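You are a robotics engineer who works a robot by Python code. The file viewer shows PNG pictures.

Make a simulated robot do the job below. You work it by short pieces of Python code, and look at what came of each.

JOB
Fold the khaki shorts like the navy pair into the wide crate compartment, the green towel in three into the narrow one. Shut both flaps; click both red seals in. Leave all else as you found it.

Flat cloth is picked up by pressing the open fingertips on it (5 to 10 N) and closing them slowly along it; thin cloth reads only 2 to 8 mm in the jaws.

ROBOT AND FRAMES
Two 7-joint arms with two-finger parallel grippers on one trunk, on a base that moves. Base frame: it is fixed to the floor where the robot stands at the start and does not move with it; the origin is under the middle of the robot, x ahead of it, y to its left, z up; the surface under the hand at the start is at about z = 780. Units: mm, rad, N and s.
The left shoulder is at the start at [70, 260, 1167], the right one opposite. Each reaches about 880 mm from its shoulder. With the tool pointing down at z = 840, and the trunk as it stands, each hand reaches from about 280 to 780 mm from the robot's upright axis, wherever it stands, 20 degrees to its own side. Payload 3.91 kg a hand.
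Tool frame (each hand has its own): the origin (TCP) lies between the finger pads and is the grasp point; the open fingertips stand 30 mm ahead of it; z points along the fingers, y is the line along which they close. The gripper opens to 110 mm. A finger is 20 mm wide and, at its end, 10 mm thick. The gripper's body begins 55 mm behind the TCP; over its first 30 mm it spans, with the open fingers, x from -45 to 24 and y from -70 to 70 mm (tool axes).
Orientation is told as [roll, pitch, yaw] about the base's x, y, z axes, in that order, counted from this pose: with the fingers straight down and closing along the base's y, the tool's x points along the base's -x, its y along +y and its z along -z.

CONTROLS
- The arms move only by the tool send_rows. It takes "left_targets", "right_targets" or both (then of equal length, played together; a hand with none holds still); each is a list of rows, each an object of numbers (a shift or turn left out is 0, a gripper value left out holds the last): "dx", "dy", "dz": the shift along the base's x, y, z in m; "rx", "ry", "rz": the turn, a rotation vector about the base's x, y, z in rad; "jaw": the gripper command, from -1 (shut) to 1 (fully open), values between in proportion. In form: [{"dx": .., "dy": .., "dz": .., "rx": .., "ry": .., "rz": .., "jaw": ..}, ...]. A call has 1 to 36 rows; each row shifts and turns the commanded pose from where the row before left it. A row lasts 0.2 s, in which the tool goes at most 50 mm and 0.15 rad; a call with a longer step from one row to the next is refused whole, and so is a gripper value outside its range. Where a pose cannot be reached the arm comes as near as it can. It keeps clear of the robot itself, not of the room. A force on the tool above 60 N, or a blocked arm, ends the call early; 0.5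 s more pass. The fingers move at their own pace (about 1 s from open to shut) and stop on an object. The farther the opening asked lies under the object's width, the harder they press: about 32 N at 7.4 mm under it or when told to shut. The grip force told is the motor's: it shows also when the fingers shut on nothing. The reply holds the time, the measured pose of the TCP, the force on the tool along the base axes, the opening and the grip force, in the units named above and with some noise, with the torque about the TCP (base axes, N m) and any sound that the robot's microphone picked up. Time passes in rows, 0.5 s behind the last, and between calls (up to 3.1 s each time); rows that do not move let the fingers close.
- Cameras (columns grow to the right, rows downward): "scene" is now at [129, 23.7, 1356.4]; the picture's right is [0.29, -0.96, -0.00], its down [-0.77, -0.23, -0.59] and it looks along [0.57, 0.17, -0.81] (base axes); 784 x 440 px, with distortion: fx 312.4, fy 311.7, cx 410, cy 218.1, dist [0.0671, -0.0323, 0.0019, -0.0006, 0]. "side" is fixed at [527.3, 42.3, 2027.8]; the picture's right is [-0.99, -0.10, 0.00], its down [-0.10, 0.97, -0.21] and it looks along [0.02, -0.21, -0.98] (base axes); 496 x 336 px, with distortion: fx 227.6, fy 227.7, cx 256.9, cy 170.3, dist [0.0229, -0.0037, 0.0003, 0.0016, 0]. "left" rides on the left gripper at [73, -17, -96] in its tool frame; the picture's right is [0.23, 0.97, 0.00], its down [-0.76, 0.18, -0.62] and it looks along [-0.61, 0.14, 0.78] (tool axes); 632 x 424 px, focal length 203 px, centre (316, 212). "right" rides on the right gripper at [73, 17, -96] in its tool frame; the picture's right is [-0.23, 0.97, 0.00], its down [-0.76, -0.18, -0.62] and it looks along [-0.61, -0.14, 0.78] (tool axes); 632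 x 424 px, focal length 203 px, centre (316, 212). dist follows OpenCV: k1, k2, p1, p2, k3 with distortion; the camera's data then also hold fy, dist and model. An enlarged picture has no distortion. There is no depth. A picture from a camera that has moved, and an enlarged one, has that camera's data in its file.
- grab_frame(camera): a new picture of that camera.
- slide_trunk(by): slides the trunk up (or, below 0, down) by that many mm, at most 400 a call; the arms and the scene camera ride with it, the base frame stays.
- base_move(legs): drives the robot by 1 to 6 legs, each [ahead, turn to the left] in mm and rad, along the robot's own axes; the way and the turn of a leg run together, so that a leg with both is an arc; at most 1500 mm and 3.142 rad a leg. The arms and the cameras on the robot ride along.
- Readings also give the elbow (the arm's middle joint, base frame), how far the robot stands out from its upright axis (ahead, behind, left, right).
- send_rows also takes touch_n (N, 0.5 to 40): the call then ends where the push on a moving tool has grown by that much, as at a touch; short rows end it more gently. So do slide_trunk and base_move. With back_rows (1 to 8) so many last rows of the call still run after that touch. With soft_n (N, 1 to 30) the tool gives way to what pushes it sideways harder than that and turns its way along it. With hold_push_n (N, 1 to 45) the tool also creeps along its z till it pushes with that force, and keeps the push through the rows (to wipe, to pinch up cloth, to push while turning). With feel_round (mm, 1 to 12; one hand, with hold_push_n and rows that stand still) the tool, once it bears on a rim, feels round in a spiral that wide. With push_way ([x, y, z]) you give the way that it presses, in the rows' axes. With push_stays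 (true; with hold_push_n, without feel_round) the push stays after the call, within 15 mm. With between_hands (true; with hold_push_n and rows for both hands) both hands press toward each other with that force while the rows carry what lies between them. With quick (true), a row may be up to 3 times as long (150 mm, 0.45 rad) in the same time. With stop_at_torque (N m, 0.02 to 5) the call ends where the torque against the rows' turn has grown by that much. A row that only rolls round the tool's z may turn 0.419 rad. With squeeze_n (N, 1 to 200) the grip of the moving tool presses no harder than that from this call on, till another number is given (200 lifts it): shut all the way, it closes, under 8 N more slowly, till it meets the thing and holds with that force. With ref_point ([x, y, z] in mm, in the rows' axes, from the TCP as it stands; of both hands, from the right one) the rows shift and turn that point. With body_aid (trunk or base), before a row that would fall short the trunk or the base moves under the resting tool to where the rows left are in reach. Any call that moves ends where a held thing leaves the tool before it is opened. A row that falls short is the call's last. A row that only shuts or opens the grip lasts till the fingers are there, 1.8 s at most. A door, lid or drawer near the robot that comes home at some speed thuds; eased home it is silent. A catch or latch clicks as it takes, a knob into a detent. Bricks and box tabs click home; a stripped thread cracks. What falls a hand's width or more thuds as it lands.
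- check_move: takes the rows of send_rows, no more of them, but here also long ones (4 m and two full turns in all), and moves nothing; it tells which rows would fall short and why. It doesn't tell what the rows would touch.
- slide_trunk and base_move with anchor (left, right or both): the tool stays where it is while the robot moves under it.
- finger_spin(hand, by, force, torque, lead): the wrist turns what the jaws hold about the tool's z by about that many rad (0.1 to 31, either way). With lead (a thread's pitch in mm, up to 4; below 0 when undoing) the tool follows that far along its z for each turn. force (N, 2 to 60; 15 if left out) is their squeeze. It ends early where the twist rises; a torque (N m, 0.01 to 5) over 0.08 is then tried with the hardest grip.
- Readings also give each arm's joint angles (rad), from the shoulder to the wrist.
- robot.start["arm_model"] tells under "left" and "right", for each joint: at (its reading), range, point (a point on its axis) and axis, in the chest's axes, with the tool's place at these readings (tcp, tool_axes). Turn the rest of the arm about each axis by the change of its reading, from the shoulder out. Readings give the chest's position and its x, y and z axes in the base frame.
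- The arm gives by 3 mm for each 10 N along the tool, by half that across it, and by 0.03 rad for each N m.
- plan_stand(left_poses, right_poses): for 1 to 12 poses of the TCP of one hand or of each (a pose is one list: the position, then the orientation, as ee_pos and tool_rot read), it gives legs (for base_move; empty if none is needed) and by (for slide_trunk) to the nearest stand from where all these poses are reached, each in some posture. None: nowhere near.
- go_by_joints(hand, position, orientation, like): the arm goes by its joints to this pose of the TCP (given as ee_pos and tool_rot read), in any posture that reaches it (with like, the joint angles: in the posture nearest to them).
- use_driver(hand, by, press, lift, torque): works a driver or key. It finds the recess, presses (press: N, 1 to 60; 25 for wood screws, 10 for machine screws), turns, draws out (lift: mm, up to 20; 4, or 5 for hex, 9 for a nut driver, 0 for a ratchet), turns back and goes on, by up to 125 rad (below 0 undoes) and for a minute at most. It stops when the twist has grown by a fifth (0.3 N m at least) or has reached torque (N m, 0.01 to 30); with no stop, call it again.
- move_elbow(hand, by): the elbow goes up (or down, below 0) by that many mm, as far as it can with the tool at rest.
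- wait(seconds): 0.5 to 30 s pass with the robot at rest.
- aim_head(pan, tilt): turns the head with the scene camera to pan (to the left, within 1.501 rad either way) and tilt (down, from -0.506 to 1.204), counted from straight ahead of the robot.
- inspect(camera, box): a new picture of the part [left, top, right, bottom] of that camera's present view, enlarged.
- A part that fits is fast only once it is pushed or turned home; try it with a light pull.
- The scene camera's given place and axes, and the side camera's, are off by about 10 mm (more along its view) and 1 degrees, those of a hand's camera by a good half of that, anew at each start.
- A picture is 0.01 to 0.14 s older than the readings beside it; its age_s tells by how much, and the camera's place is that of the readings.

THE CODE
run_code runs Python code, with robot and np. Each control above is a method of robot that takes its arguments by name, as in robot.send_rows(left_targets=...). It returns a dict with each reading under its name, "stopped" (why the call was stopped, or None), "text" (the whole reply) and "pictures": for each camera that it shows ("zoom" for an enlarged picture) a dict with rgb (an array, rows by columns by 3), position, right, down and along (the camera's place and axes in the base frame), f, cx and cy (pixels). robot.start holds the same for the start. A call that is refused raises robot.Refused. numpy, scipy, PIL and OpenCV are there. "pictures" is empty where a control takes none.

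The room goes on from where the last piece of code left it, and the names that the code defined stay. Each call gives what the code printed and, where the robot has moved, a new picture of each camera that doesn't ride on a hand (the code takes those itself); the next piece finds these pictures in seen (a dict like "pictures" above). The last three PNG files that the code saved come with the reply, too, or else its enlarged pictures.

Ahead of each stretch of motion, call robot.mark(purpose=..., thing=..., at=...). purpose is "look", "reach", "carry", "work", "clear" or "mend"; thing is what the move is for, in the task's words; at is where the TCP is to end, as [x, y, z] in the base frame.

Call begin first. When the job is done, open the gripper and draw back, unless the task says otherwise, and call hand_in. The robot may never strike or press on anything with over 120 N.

Request:
begin()

```text
The code runs in /workdir/runs/start0.
time_s: 0.0
left_ee_pos: [523.4, 362.5, 962.4]
left_tool_rot: [-0.002, 0.0, 0.0]
left_force: [0.0, 0.0, 0.0]
left_torque: [0.0, 0.0, 0.0]
left_gripper_width: 109.9
left_grip_force: 0.0
left_joint angles: [2.07, 0.75, -2.201, 1.777, -1.229, 0.297, 2.534]
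left_elbow: [337.0, 500.0, 1292.0]
right_ee_pos: [406.3, -468.8, 1012.6]
right_tool_rot: [0.0, 0.0, 0.002]
right_force: [0.0, 0.0, 0.0]
right_torque: [0.0, 0.0, 0.0]
right_gripper_width: 109.9
right_grip_force: 0.1
right_joint angles: [-0.48, 2.159, 0.393, 2.08, -1.168, 0.368, 2.412]
right_elbow: [197.0, -568.0, 1349.0]
trunk travel left (down, up): [-677.0, 263.0]
robot x, y, heading: [2.5, -0.9, 0.002]
stands out: [580.0, 280.0, 580.0, 650.0]
chest position: [0.2, -0.1, 1167.0]
chest axes: [[1.0, 0.0, -0.0002], [0.0, 1.0, 0.0], [0.0002, 0.0, 1.0]]
head pan, tilt: [0.293, 0.939]
at 0 s; pictures: scene, side
```

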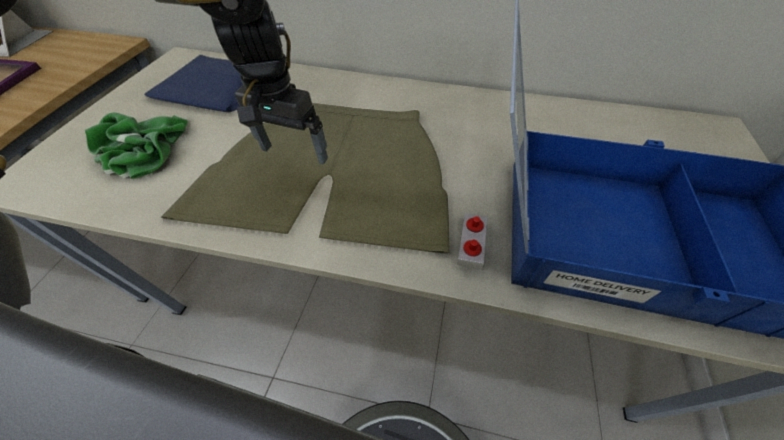

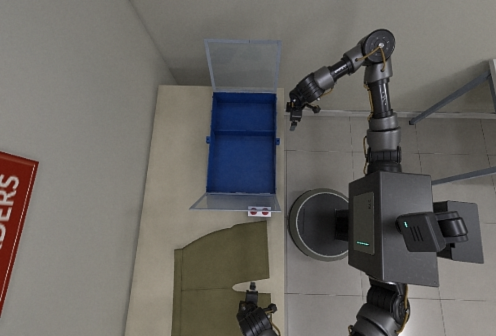

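```python
import json
from PIL import Image
print(robot.start.keys())
for k,v in robot.start['pictures'].items():
    print(k,{a:(b if a!='rgb' else b.shape) for a,b in v.items()})
print(robot.start['arm_model'])
def save(p,name,scale=1):
    im=Image.fromarray(p['rgb'] if isinstance(p,dict) else p)
    if scale!=1: im=im.resize((int(im.width*scale),int(im.height*scale)),Image.LANCZOS)
    im.save(name)
save(robot.start['pictures']['scene'],'s0.png',2)
save(robot.start['pictures']['side'],'side0.png',3)
r=robot.grab_frame(camera='left'); save(r['pictures']['left'],'l0.png',2); L0=r['pictures']['left']
print(r['text'])
```

```text
dict_keys(['stopped', 'text', 'time_s', 'left_ee_pos', 'left_tool_rot', 'left_force', 'left_torque', 'left_gripper_width', 'left_grip_force', 'left_joint angles', 'left_elbow', 'right_ee_pos', 'right_tool_rot', 'right_force', 'right_torque', 'right_gripper_width', 'right_grip_force', 'right_joint angles', 'right_elbow', 'trunk travel left (down, up)', 'robot x, y, heading', 'stands out', 'chest position', 'chest axes', 'head pan, tilt', 'pictures', 'arm_model'])
scene {'position': array([ 129. ,   23.7, 1356.4]), 'right': array([ 2.888e-01, -9.574e-01, -1.000e-04]), 'down': array([-0.7725, -0.233 , -0.5907]), 'along': array([ 0.5655,  0.1706, -0.8069]), 'f': 312.4, 'cx': 410.0, 'cy': 218.1, 'fy': 311.7, 'dist': array([ 0.0671, -0.0323,  0.0019, -0.0006,  0.    ]), 'model': 'radial', 'age_s': 0.046, 'rgb': (440, 784, 3)}
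right {'position': array([ 333.5, -452. , 1108.2]), 'right': array([0.2277, 0.9737, 0.002 ]), 'down': array([ 0.7597, -0.1789,  0.6252]), 'along': array([ 0.6091, -0.1409, -0.7804]), 'f': 203.3, 'cx': 316.0, 'cy': 212.0, 'age_s': 0.051, 'rgb': (424, 632, 3)}
left {'position': array([ 451.2,  345.4, 1058.5]), 'right': array([-2.257e-01,  9.742e-01, -9.000e-04]), 'down': array([0.7605, 0.1767, 0.6248]), 'along': array([ 0.6089,  0.1404, -0.7807]), 'f': 203.3, 'cx': 316.0, 'cy': 212.0, 'age_s': 0.043, 'rgb': (424, 632, 3)}
side {'position': array([ 527.3,   42.3, 2027.8]), 'right': array([-0.9948, -0.1017,  0.    ]), 'down': array([-0.0993,  0.9718, -0.2139]), 'along': array([ 0.0218, -0.2128, -0.9768]), 'f': 227.6, 'cx': 256.9, 'cy': 170.3, 'fy': 227.7, 'dist': array([ 0.0229, -0.0037,  0.0003,  0.0016,  0.    ]), 'model': 'radial', 'age_s': 0.04, 'rgb': (336, 496, 3)}
{'left': {'at': [2.06996, 0.74962, -2.20034, 1.7764, -1.22924, 0.29618, 2.53404], 'range': [[-1.15192, 2.96706], [-0.40143, 2.56563], [-2.56563, 2.56563], [0.03491, 2.51327], [-1.46608, 1.46608], [-2.00713, 2.00713], [-3.00197, 3.00197]], 'point': [[69.8, 187.8, 0.1], [69.8, 260.2, 0.1], [142.8, 337.5, 39.9], [336.7, 499.7, 124.8], [504.5, 349.9, 59.8], [523.1, 362.8, -14.4], [523.1, 362.7, -69.4]], 'axis': [[0.0, -1.0, 0.0], [-0.4788, 0.0, 0.8779], [-0.6426, -0.6814, -0.3504], [0.0349, 0.4309, -0.9017], [-0.7853, -0.5462, -0.2914], [-0.5707, 0.8211, -0.0011], [-0.0002, 0.0012, 1.0]], 'slides': [False, False, False, False, False, False, False], 'tcp': [523.1, 362.5, -204.4], 'tool_axes': [[-1.0, 0.0001, -0.0002], [0.0001, 1.0, -0.0012], [0.0002, -0.0012, -1.0]]}, 'right': {'at': [-0.47997, 2.15897, 0.39305, 2.08096, -1.1671, 0.36739, 2.41117], 'range': [[-1.15192, 2.96706], [-0.40143, 2.56563], [-2.56563, 2.56563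], [0.03491, 2.51327], [-1.46608, 1.46608], [-2.00713, 2.00713], [-3.00197, 3.00197]], 'point': [[69.8, -187.7, 0.1], [69.8, -260.1, 0.1], [98.9, -354.5, 56.0], [196.7, -568.3, 181.9], [385.0, -450.3, 108.2], [405.8, -468.8, 35.8], [405.9, -468.8, -19.2]], 'axis': [[0.0, -1.0, 0.0], [-0.8871, 0.0, 0.4617], [0.2562, -0.8319, 0.4922], [0.015, 0.5126, 0.8585], [0.6954, -0.6222, 0.3594], [0.6665, 0.7455, 0.0009], [0.0007, 0.0005, -1.0]], 'slides': [False, False, False, False, False, False, False], 'tcp': [406.0, -468.7, -154.2], 'tool_axes': [[-1.0, -0.0008, -0.0007], [-0.0008, 1.0, 0.0005], [0.0007, 0.0005, -1.0]]}}
taken
at 0 s; pictures: s0.png, side0.png, l0.png
```

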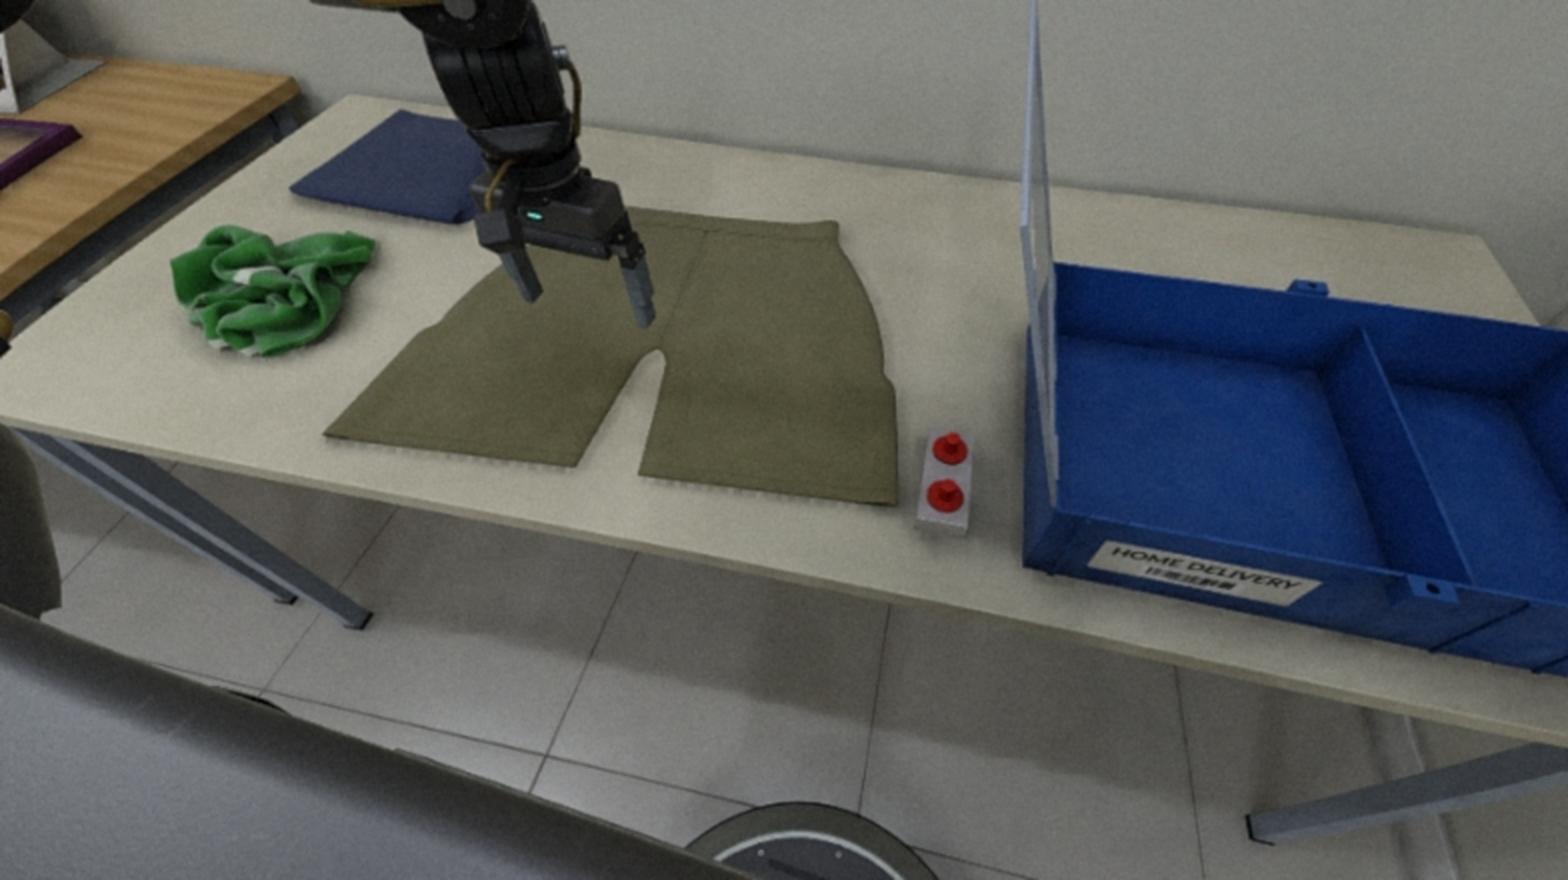

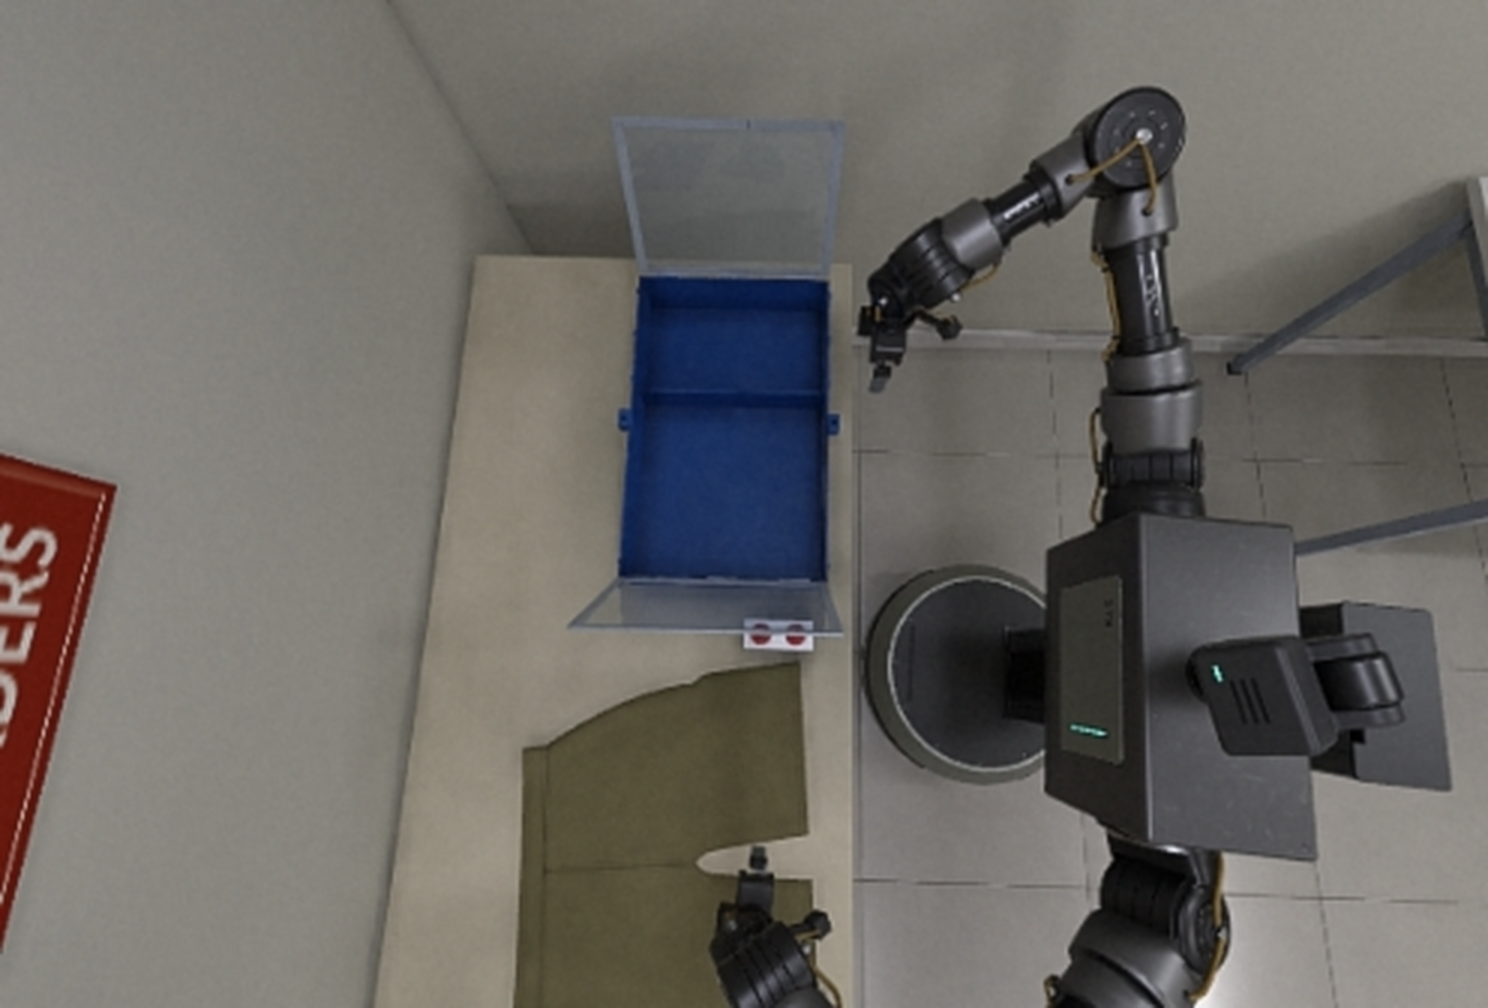

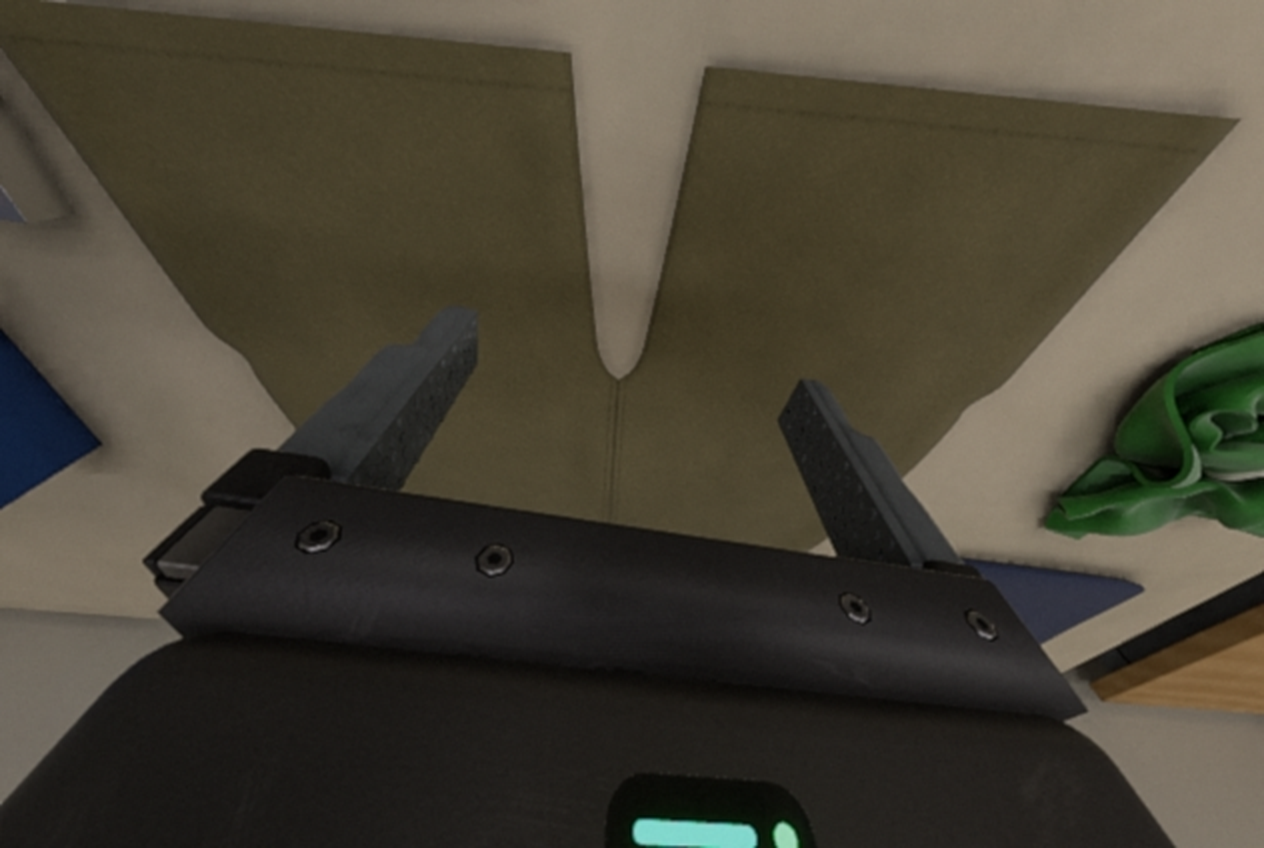

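```python
def zoom(cam,box,name,scale=1):
    r=robot.inspect(camera=cam,box=box)
    p=r['pictures']['zoom']
    save(p,name,scale)
    return p
Zn=zoom('scene',[130,35,270,125],'z1.png')
Zt=zoom('scene',[70,95,200,190],'z2.png')
Zs=zoom('scene',[435,195,515,280],'z3.png')
print(Zn['rgb'].shape,{a:b for a,b in Zn.items() if a!='rgb'})
```

```text
(443, 784, 3) {'position': array([ 129. ,   23.7, 1356.4]), 'right': array([ 2.888e-01, -9.574e-01, -1.000e-04]), 'down': array([-0.7725, -0.233 , -0.5907]), 'along': array([ 0.5655,  0.1706, -0.8069]), 'f': 1562.5, 'cx': 1410.5, 'cy': 897.1, 'age_s': 0.046}
at 0 s; pictures: z1.png, z2.png, z3.png
```

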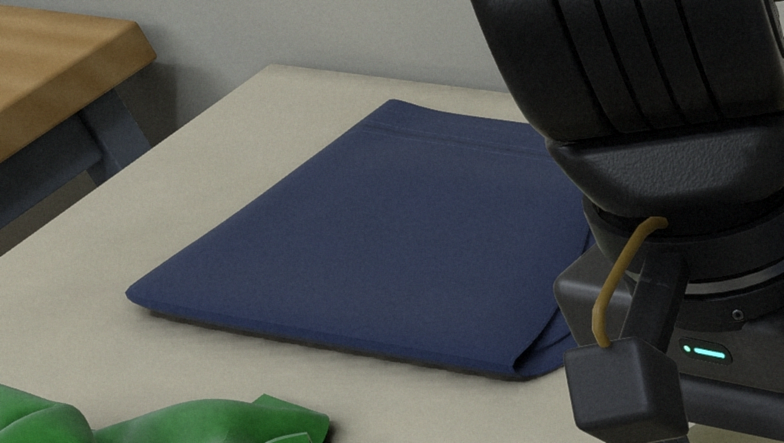

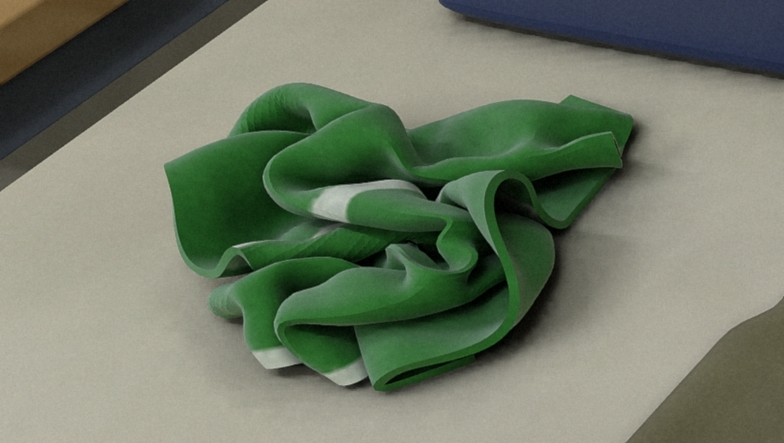

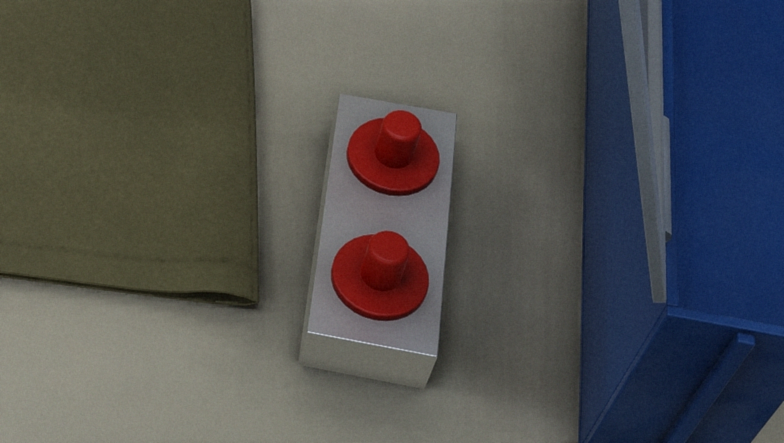

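```python
import cv2
def K_of(p):
    return np.array([[p['f'],0,p['cx']],[0,p.get('fy',p['f']),p['cy']],[0,0,1.]])
def R_of(p):
    R=np.array([p['right'],p['down'],p['along']],float)
    u,s,vt=np.linalg.svd(R); return u@vt
def ray(p,u,v):
    d=p.get('dist',None)
    if d is not None:
        q=cv2.undistortPointsIter(np.array([[[u,v]]],float),K_of(p),np.array(d,float),None,None,(cv2.TERM_CRITERIA_COUNT|cv2.TERM_CRITERIA_EPS,50,1e-9))[0,0]
    else:
        q=[(u-p['cx'])/p['f'],(v-p['cy'])/p.get('fy',p['f'])]
    w=R_of(p).T@np.array([q[0],q[1],1.]); return w/np.linalg.norm(w)
def onz(p,u,v,z=780):
    w=ray(p,u,v); o=np.array(p['position'],float); return o+w*(z-o[2])/w[2]
def proj(p,P):
    P=np.atleast_2d(np.array(P,float)); c=(P-np.array(p['position']))@R_of(p).T
    x=c[:,0]/c[:,2]; y=c[:,1]/c[:,2]
    d=p.get('dist',None)
    bad=c[:,2]<=0
    if d is not None:
        r2=x*x+y*y; k=1+d[0]*r2+d[1]*r2*r2+d[4]*r2**3
        bad|=r2>3.0
        x,y=x*k+2*d[2]*x*y+d[3]*(r2+2*x*x), y*k+d[2]*(r2+2*y*y)+2*d[3]*x*y
    o=np.stack([p['f']*x+p['cx'],p.get('fy',p['f'])*y+p['cy']],1); o[bad]=-1e4
    return o
def tri(obs):
    A=np.zeros((3,3));b=np.zeros(3)
    for p,u,v in obs:
        w=ray(p,u,v);M=np.eye(3)-np.outer(w,w);A+=M;b+=M@np.array(p['position'])
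    X=np.linalg.solve(A,b)
    res=[np.linalg.norm(np.cross(X-np.array(p['position']),ray(p,u,v))) for p,u,v in obs]
    return X,res
def ortho(p,xr,yr,z=780,s=1.0,name=None,grid=100,gain=1.0):
    # picture: up=+x, left=+y
    xs=np.arange(xr[1],xr[0],-1/s); ys=np.arange(yr[1],yr[0],-1/s)
    Y,X=np.meshgrid(ys,xs)
    uv=proj(p,np.stack([X.ravel(),Y.ravel(),np.full(X.size,z)],1)).reshape(X.shape+(2,)).astype(np.float32)
    im=cv2.remap(p['rgb'],uv[...,0],uv[...,1],cv2.INTER_CUBIC)
    im=np.clip(im.astype(float)*gain,0,255).astype(np.uint8).copy()
    if grid:
        ov=im.copy()
        for x in np.arange(np.ceil(xr[0]/grid)*grid,xr[1],grid):
            r=int(round((xr[1]-x)*s)); cv2.line(ov,(0,r),(im.shape[1],r),(255,255,0),1)
        for y in np.arange(np.ceil(yr[0]/grid)*grid,yr[1],grid):
            c=int(round((yr[1]-y)*s)); cv2.line(ov,(c,0),(c,im.shape[0]),(255,255,0),1)
        im=cv2.addWeighted(ov,0.35,im,0.65,0)
        for x in np.arange(np.ceil(xr[0]/grid)*grid,xr[1],grid):
            r=int(round((xr[1]-x)*s)); cv2.putText(im,str(int(x)),(2,r-2),0,0.4,(255,255,255),1)
        for y in np.arange(np.ceil(yr[0]/grid)*grid,yr[1],grid):
            c=int(round((yr[1]-y)*s)); cv2.putText(im,str(int(y)),(c+2,12),0,0.4,(255,255,255),1)
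    if name: Image.fromarray(im).save(name)
    return im
S0=robot.start['pictures']['scene']; D0=robot.start['pictures']['side']
ortho(S0,(250,1200),(-800,1300),780,0.75,'o1.png');ortho(D0,(250,1200),(-800,1300),780,0.75,'o2.png');ortho(L0,(250,1200),(-200,1300),780,0.75,'o3.png');
```

```text
at 0 s; pictures: o1.png, o2.png, o3.png
```

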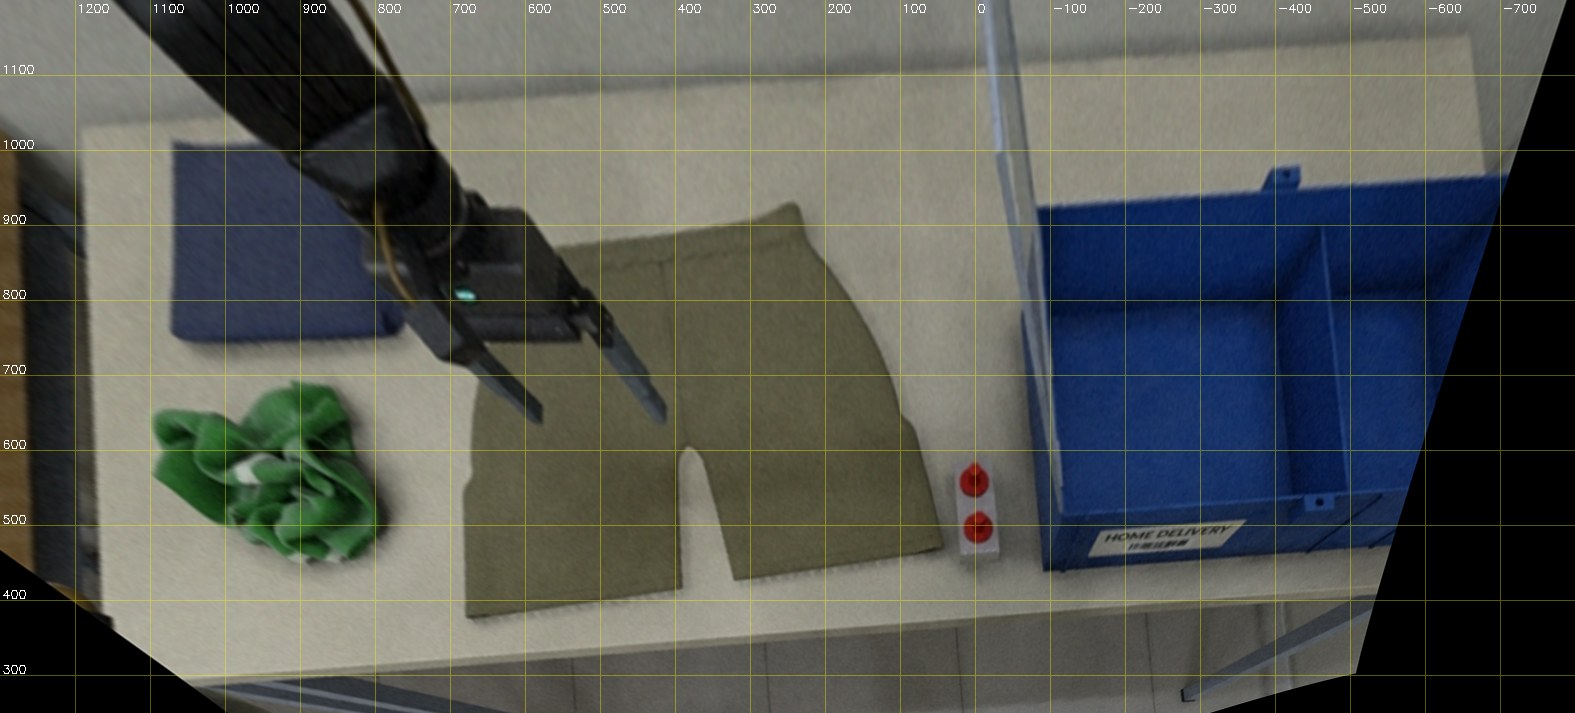

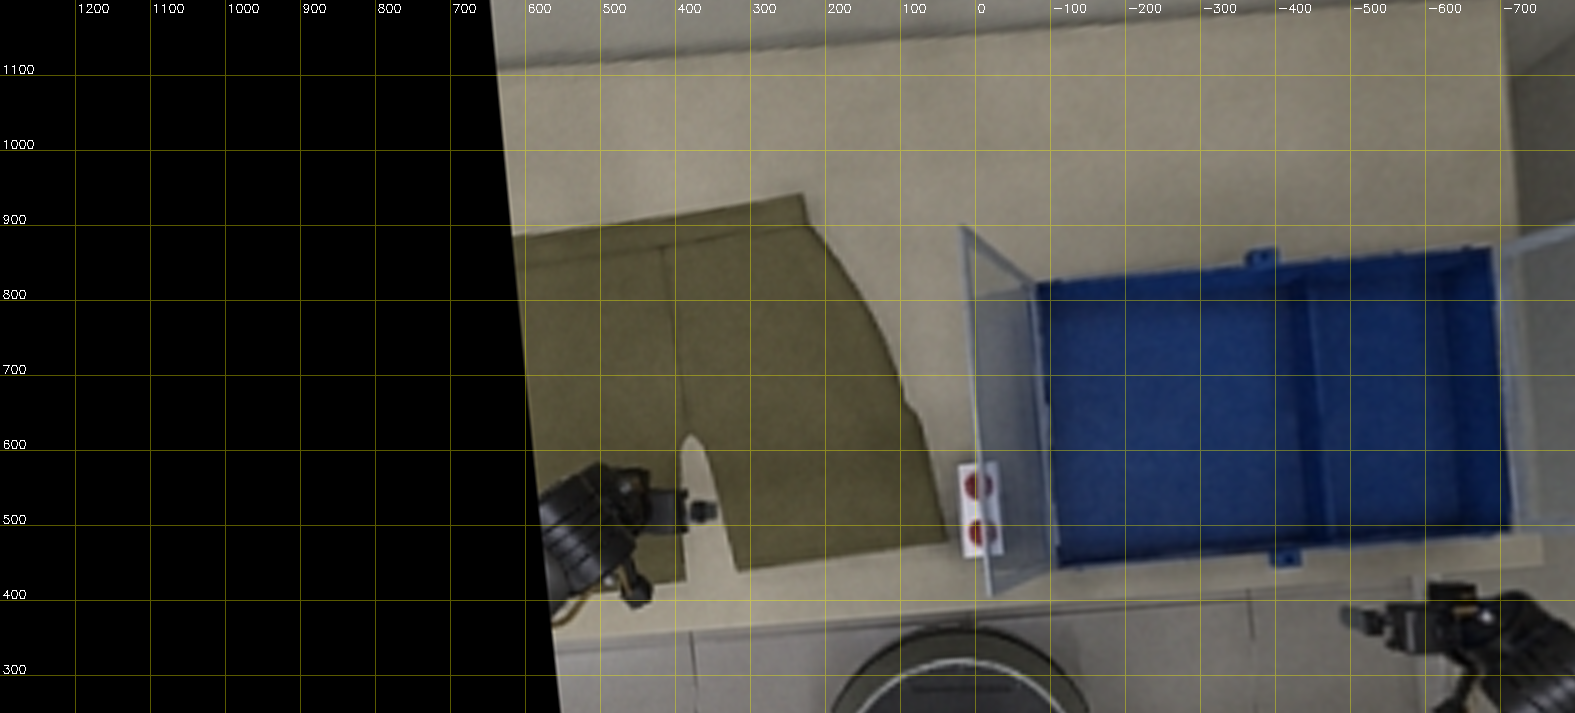

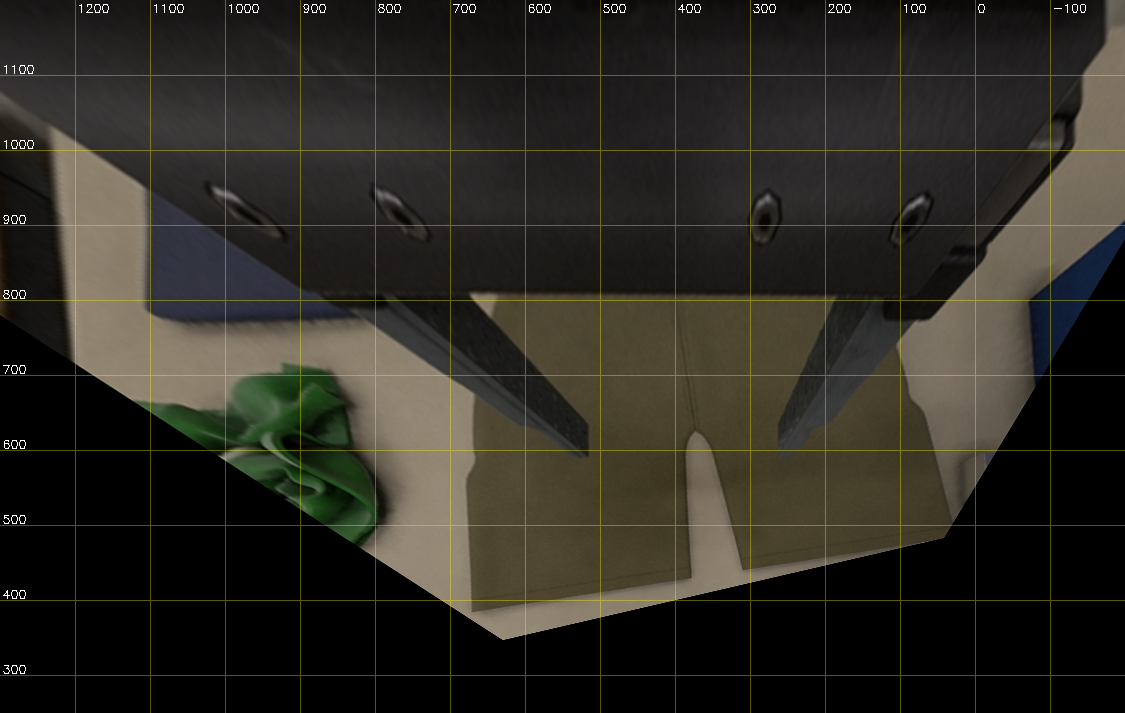

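```python
ortho(Zn,(700,1080),(700,1150),790,2.2,'o1.png',50,gain=1.6)
p=zoom('scene',[195,65,255,120],'z1.png'); save(np.clip(p['rgb']*1.8,0,255).astype(np.uint8),'z1.png')
p=zoom('scene',[330,95,450,175],'z2.png')
```

```text
at 0 s; pictures: o1.png, z1.png, z2.png
```

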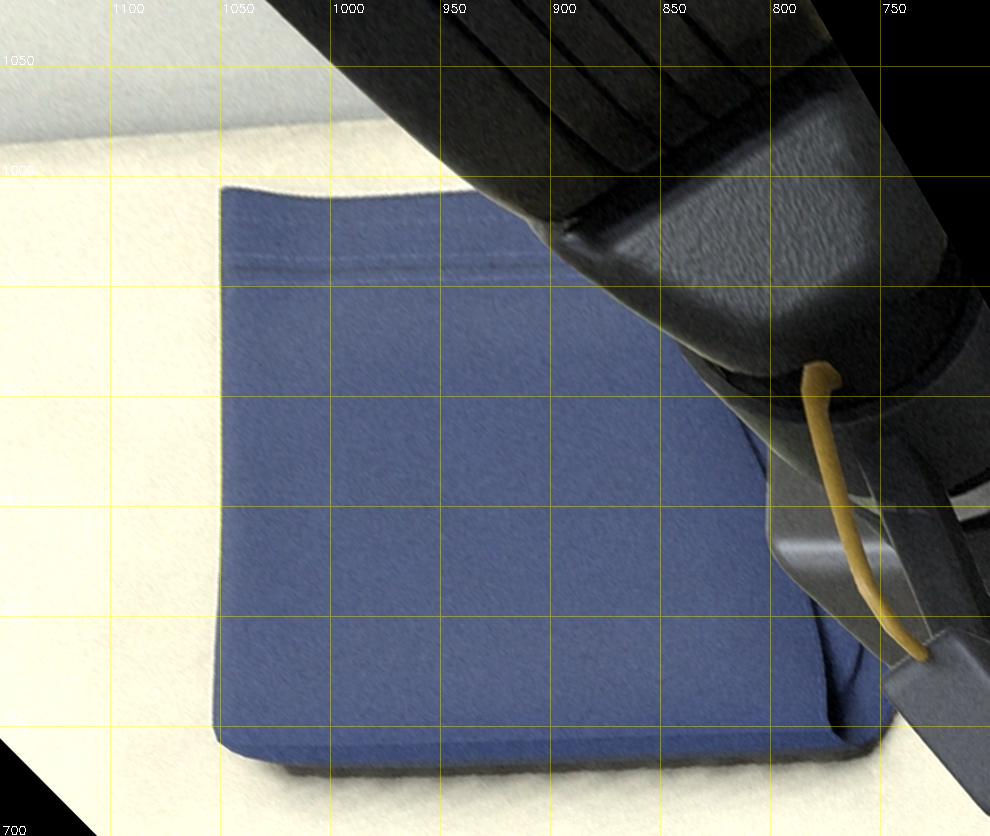

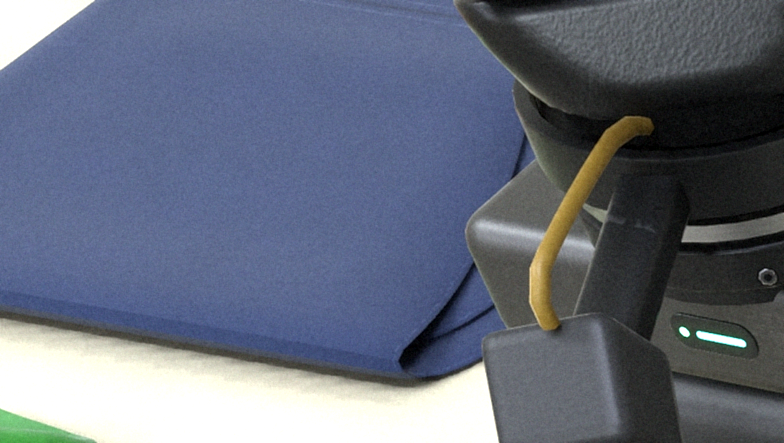

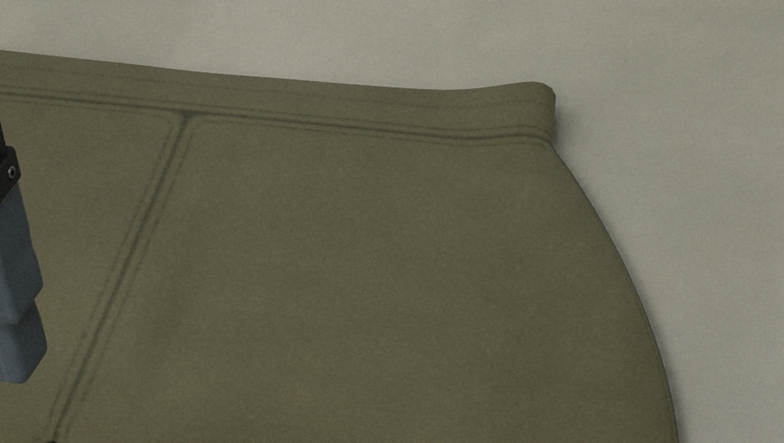

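```python
Zc=zoom('side',[185,30,305,130],'z1.png',2)
Zc2=zoom('side',[180,125,300,225],'z2.png',2)
r=robot.grab_frame(camera='right'); save(r['pictures']['right'],'r0.png',2); R0=r['pictures']['right']
```

```text
at 0 s; pictures: z1.png, z2.png, r0.png
```

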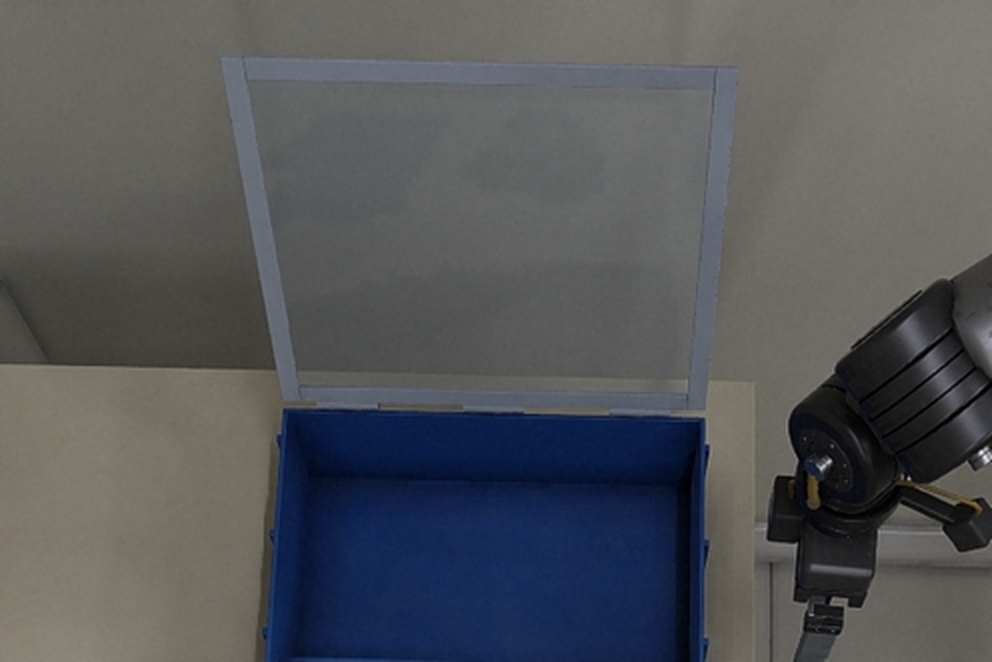

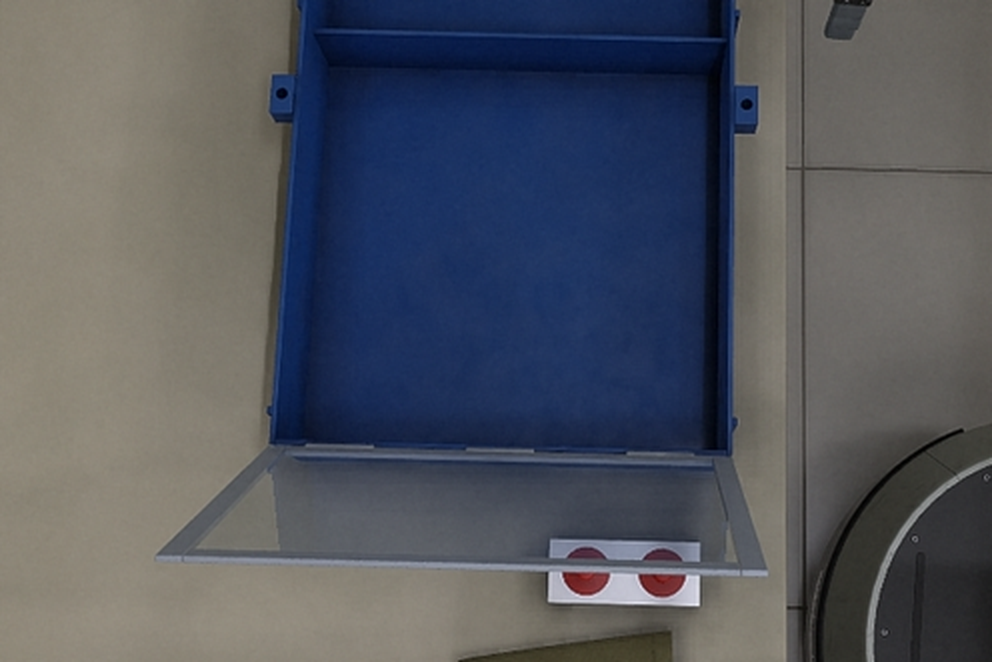

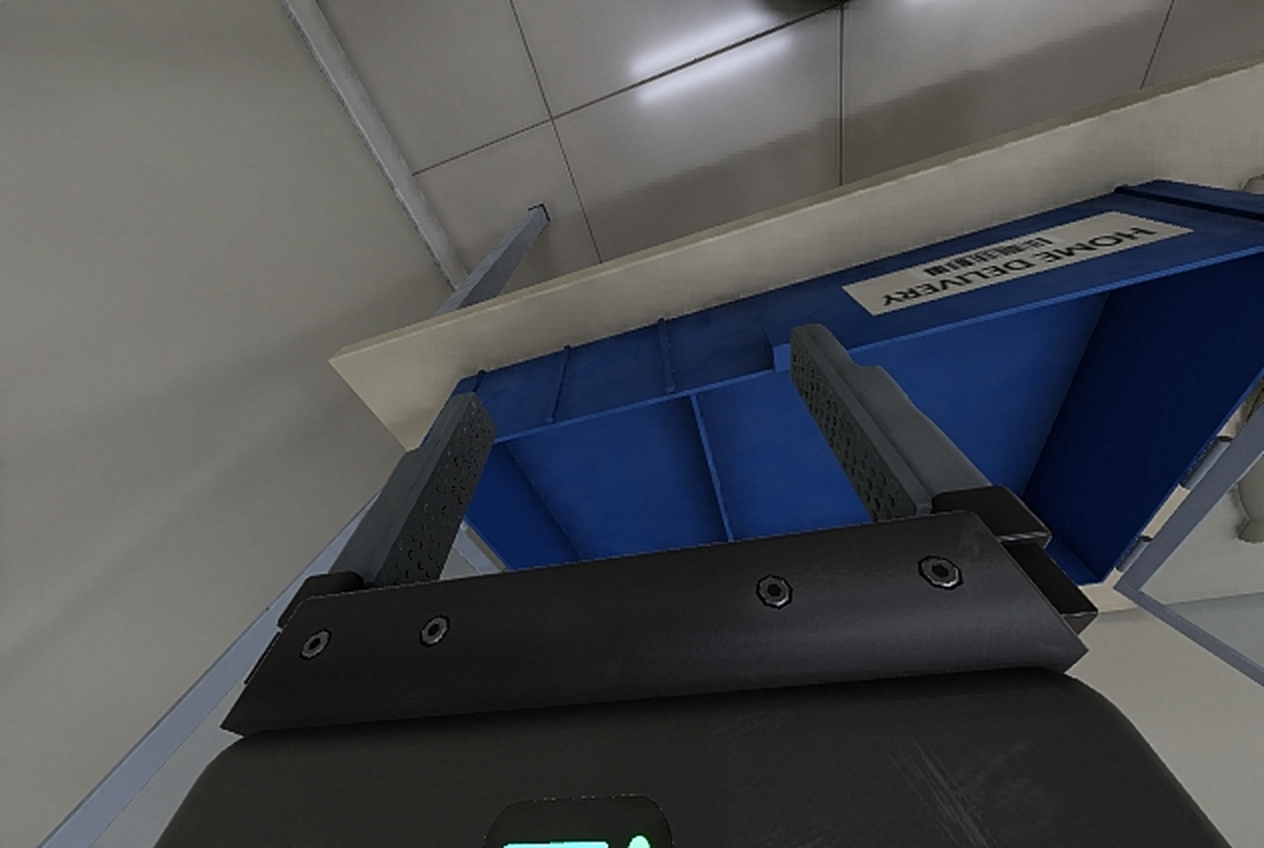

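```python
Za=zoom('scene',[490,0,784,200],'z1.png',1.5)
Zb=zoom('scene',[490,160,784,350],'z2.png',1.5)
Zr=zoom('side',[280,150,496,310],'z3.png',2.5)
```

```text
at 0 s; pictures: z1.png, z2.png, z3.png
```

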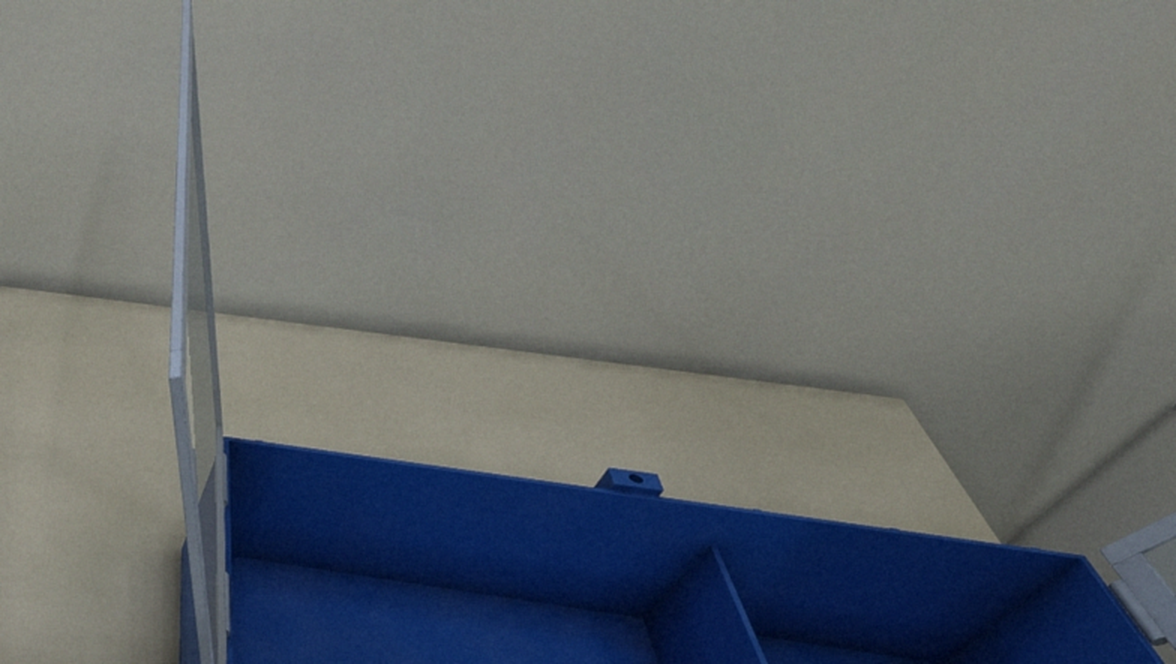

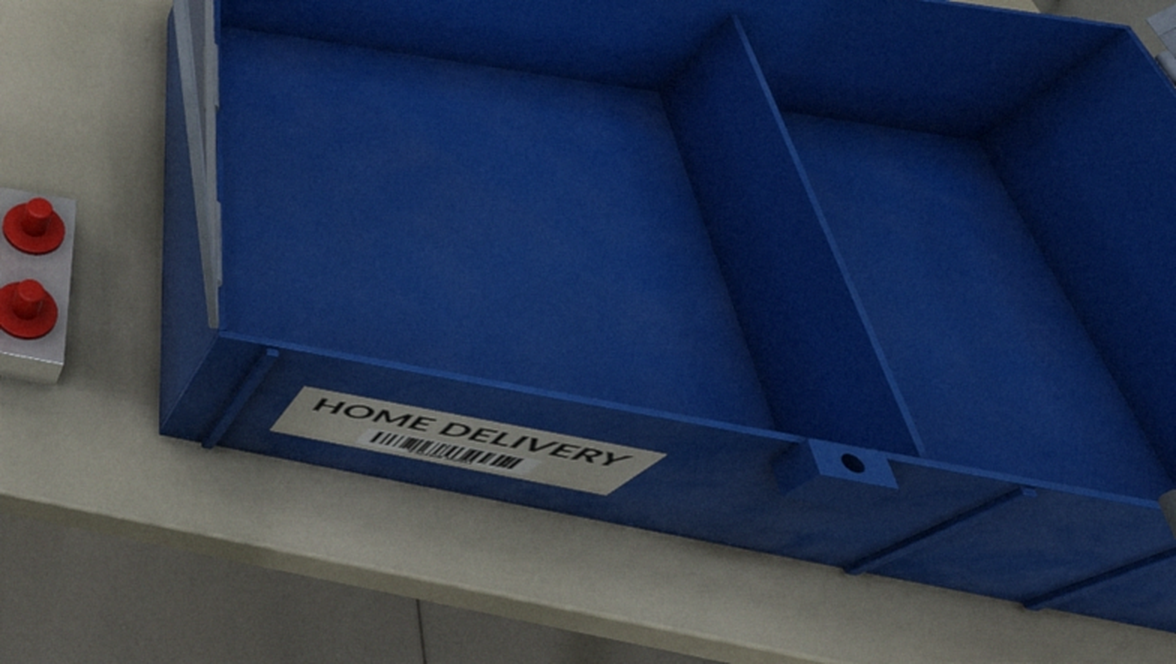

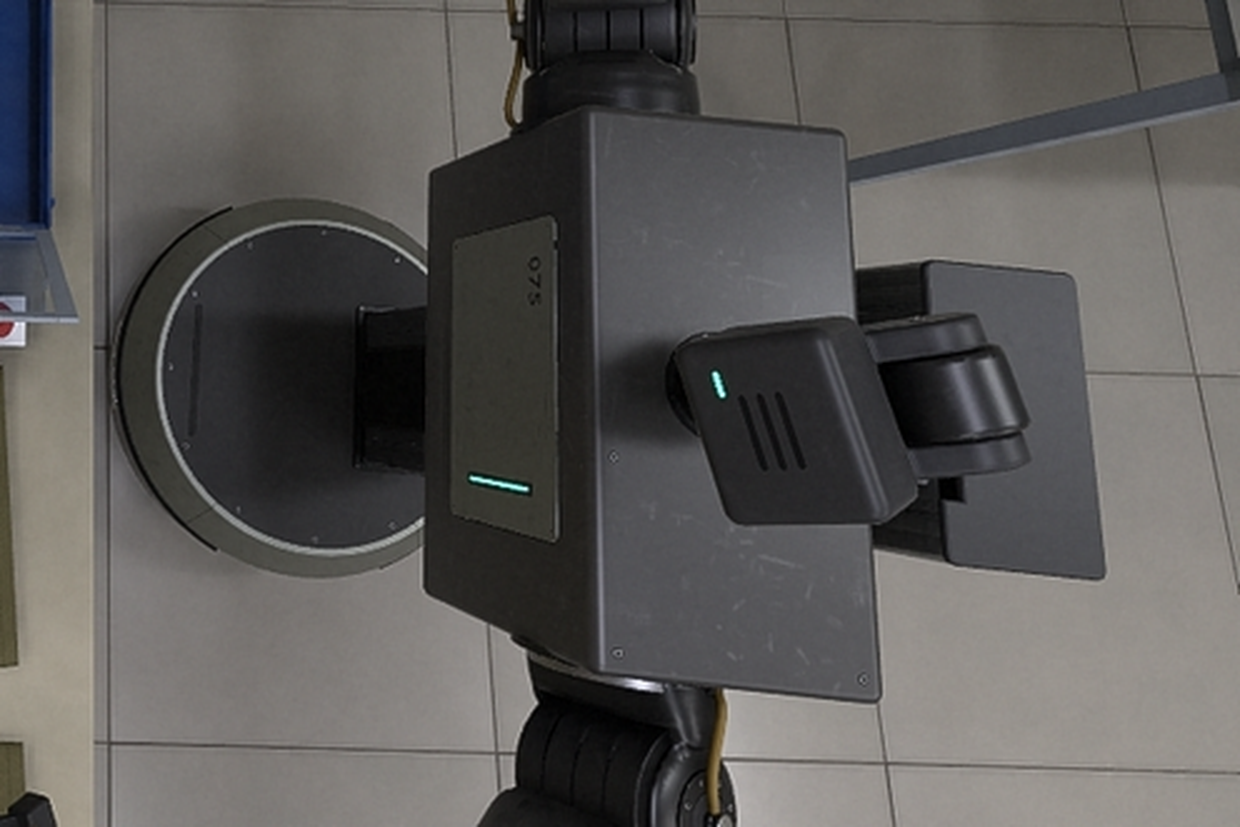

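```python
np.set_printoptions(precision=1,suppress=True,linewidth=160)
def T(name,*obs):
    X,res=tri([(p,u/s,v/s) for p,s,u,v in obs]); print(name,X,np.round(res,1)); return X
T('rim near-left',(Zb,1.5,218,333),(Zc2,2,732,453))
T('rim far-left',(Za,1.5,224,438),(Zc2,2,272,443))
T('rim far-right',(Za,1.5,1085,555),(Zc,2,284,409))
T('hole near',(Zb,1.5,853,463),(Zc2,2,746,104))
T('hole far',(Za,1.5,636,479),(Zc2,2,282,94))
T('divider far top',(Za,1.5,712,547),(Zc2,2,316,33))
T('divider near top',(Zb,1.5,919,452),(Zc2,2,725,41))
T('Lflap top near',(Za,1.5,176,378),(Zc2,2,767,574))
T('floor far div',(Zb,1.5,660,92),(Zc2,2,328,68))
T('seal far top',(Zs,1,402,124),(Zc2,2,586,575))
T('seal near top',(Zs,1,387,246),(Zc2,2,665,577))
T('holder near-left top',(Zs,1,308,332),(Zc2,2,700,606))
T('hem right',(Zs,1,257,303),(Zc2,2,671,632))
for z in (1150,1180,1200):
    print(z,'Rflap',onz(Zc,222/2,58/2,z),onz(Zc,738/2,68/2,z),'Lflap',onz(Zc2,157/2,558/2,z),onz(Zc2,767/2,574/2,z))
print('rim near right',onz(Zc,705/2,419/2,890))
print('baseboard',onz(D0,900/3,352/3,0),onz(D0,1450/3,357/3,0))
print('rear table leg',onz(D0,1232/3,370/3,0),'top',onz(D0,1470/3,180/3,750))
print('table legs',onz(S0,358/2,622/2,0),onz(S0,286/2,598/2,0),onz(S0,1255/2,830/2,0))
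for z in (1220,1250,1280): print('chest top',z,onz(Zr,590/2.5,110/2.5,z),onz(Zr,600/2.5,672/2.5,z),onz(Zr,847/2.5,130/2.5,z))
for z in (900,950,1000,1050): print('chest bottom',z,onz(Zr,430/2.5,172/2.5,z),onz(Zr,424/2.5,592/2.5,z))
for z in (200,300): print('base',z,onz(Zr,115/2.5,385/2.5,z),onz(Zr,310/2.5,198/2.5,z),onz(Zr,310/2.5,577/2.5,z),'column',onz(Zr,360/2.5,385/2.5,z))
print('wood table', onz(S0,297/2,80/2,750),onz(S0,0,272/2,750))
```

```text
rim near-left [447.  -95.8 879.6] [2.4 2.4]
rim far-left [799.  -68.7 869.7] [2.4 2.4]
rim far-right [ 845.5 -629.8  866.2] [4.1 4.1]
hole near [ 459.9 -376.5  881.4] [1.7 1.7]
hole far [ 833.2 -348.7  872.2] [3.1 3.1]
divider far top [ 822.4 -417.5  836. ] [3.1 3.1]
divider near top [ 484.1 -428.2  866. ] [8.5 8.5]
Lflap top near [ 439.8    2.5 1149.9] [0.5 0.5]
floor far div [ 826.2 -417.7  756.7] [1.9 1.9]
seal far top [548.8   1.4 814. ] [0.5 0.5]
seal near top [486.5  -3.  817.1] [0.2 0.2]
holder near-left top [455.5  17.3 791.3] [1. 1.]
hem right [475.8  39.9 768.7] [1. 1.]
1150 Rflap [ 845.6 -724.4 1150. ] [ 498.1 -752.  1150. ] Lflap [ 788.9   28.6 1150. ] [ 439.8    2.  1150. ]
1180 Rflap [ 834.7 -698.2 1180. ] [ 499.1 -724.8 1180. ] Lflap [ 780.    29.1 1180. ] [ 442.8    3.4 1180. ]
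1200 Rflap [ 827.5 -680.7 1200. ] [ 499.8 -706.7 1200. ] Lflap [ 774.    29.4 1200. ] [ 444.7    4.3 1200. ]
rim near right [ 489.9 -646.3  890. ]
baseboard [ 214.7 -958.3    0. ] [-1486.2 -1105.3    -0. ]
rear table leg [-822.4 -997.9    0. ] top [ -819.6 -1086.5   750. ]
table legs [ 317.5 1120.6    0. ] [ 319.6 1307.8    0. ] [ 465.6 -692.3    0. ]
chest top 1220 [ 103.3 -175.6 1220. ] [ 101.6  188.9 1220. ] [ -73.9 -179.5 1220. ]
chest top 1250 [ 119.1 -167.5 1250. ] [ 117.5  183.5 1250. ] [ -51.6 -171.2 1250. ]
chest top 1280 [ 134.8 -159.4 1280. ] [ 133.3  178.1 1280. ] [ -29.3 -163.  1280. ]
chest bottom 900 [  89.2 -184.9  900. ] [ 88.5 196.4 900. ]
chest bottom 950 [ 108.6 -174.8  950. ] [107.9 189.5 950. ]
chest bottom 1000 [ 128.1 -164.8 1000. ] [ 127.4  182.7 1000. ]
chest bottom 1050 [ 147.5 -154.7 1050. ] [ 146.8  175.9 1050. ]
base 200 [282.2  46.4 200. ] [   1.8 -266.1  200. ] [-19.  288.3 200. ] column [-83.4   9.  200. ]
base 300 [295.7  46.2 300. ] [  30.6 -249.2  300. ] [ 10.9 274.8 300. ] column [-50.   10.9 300. ]
wood table [1091.  1383.6  750. ] [ 497.3 1382.4  750. ]
at 0 s; pictures: none, as the robot has not moved
```

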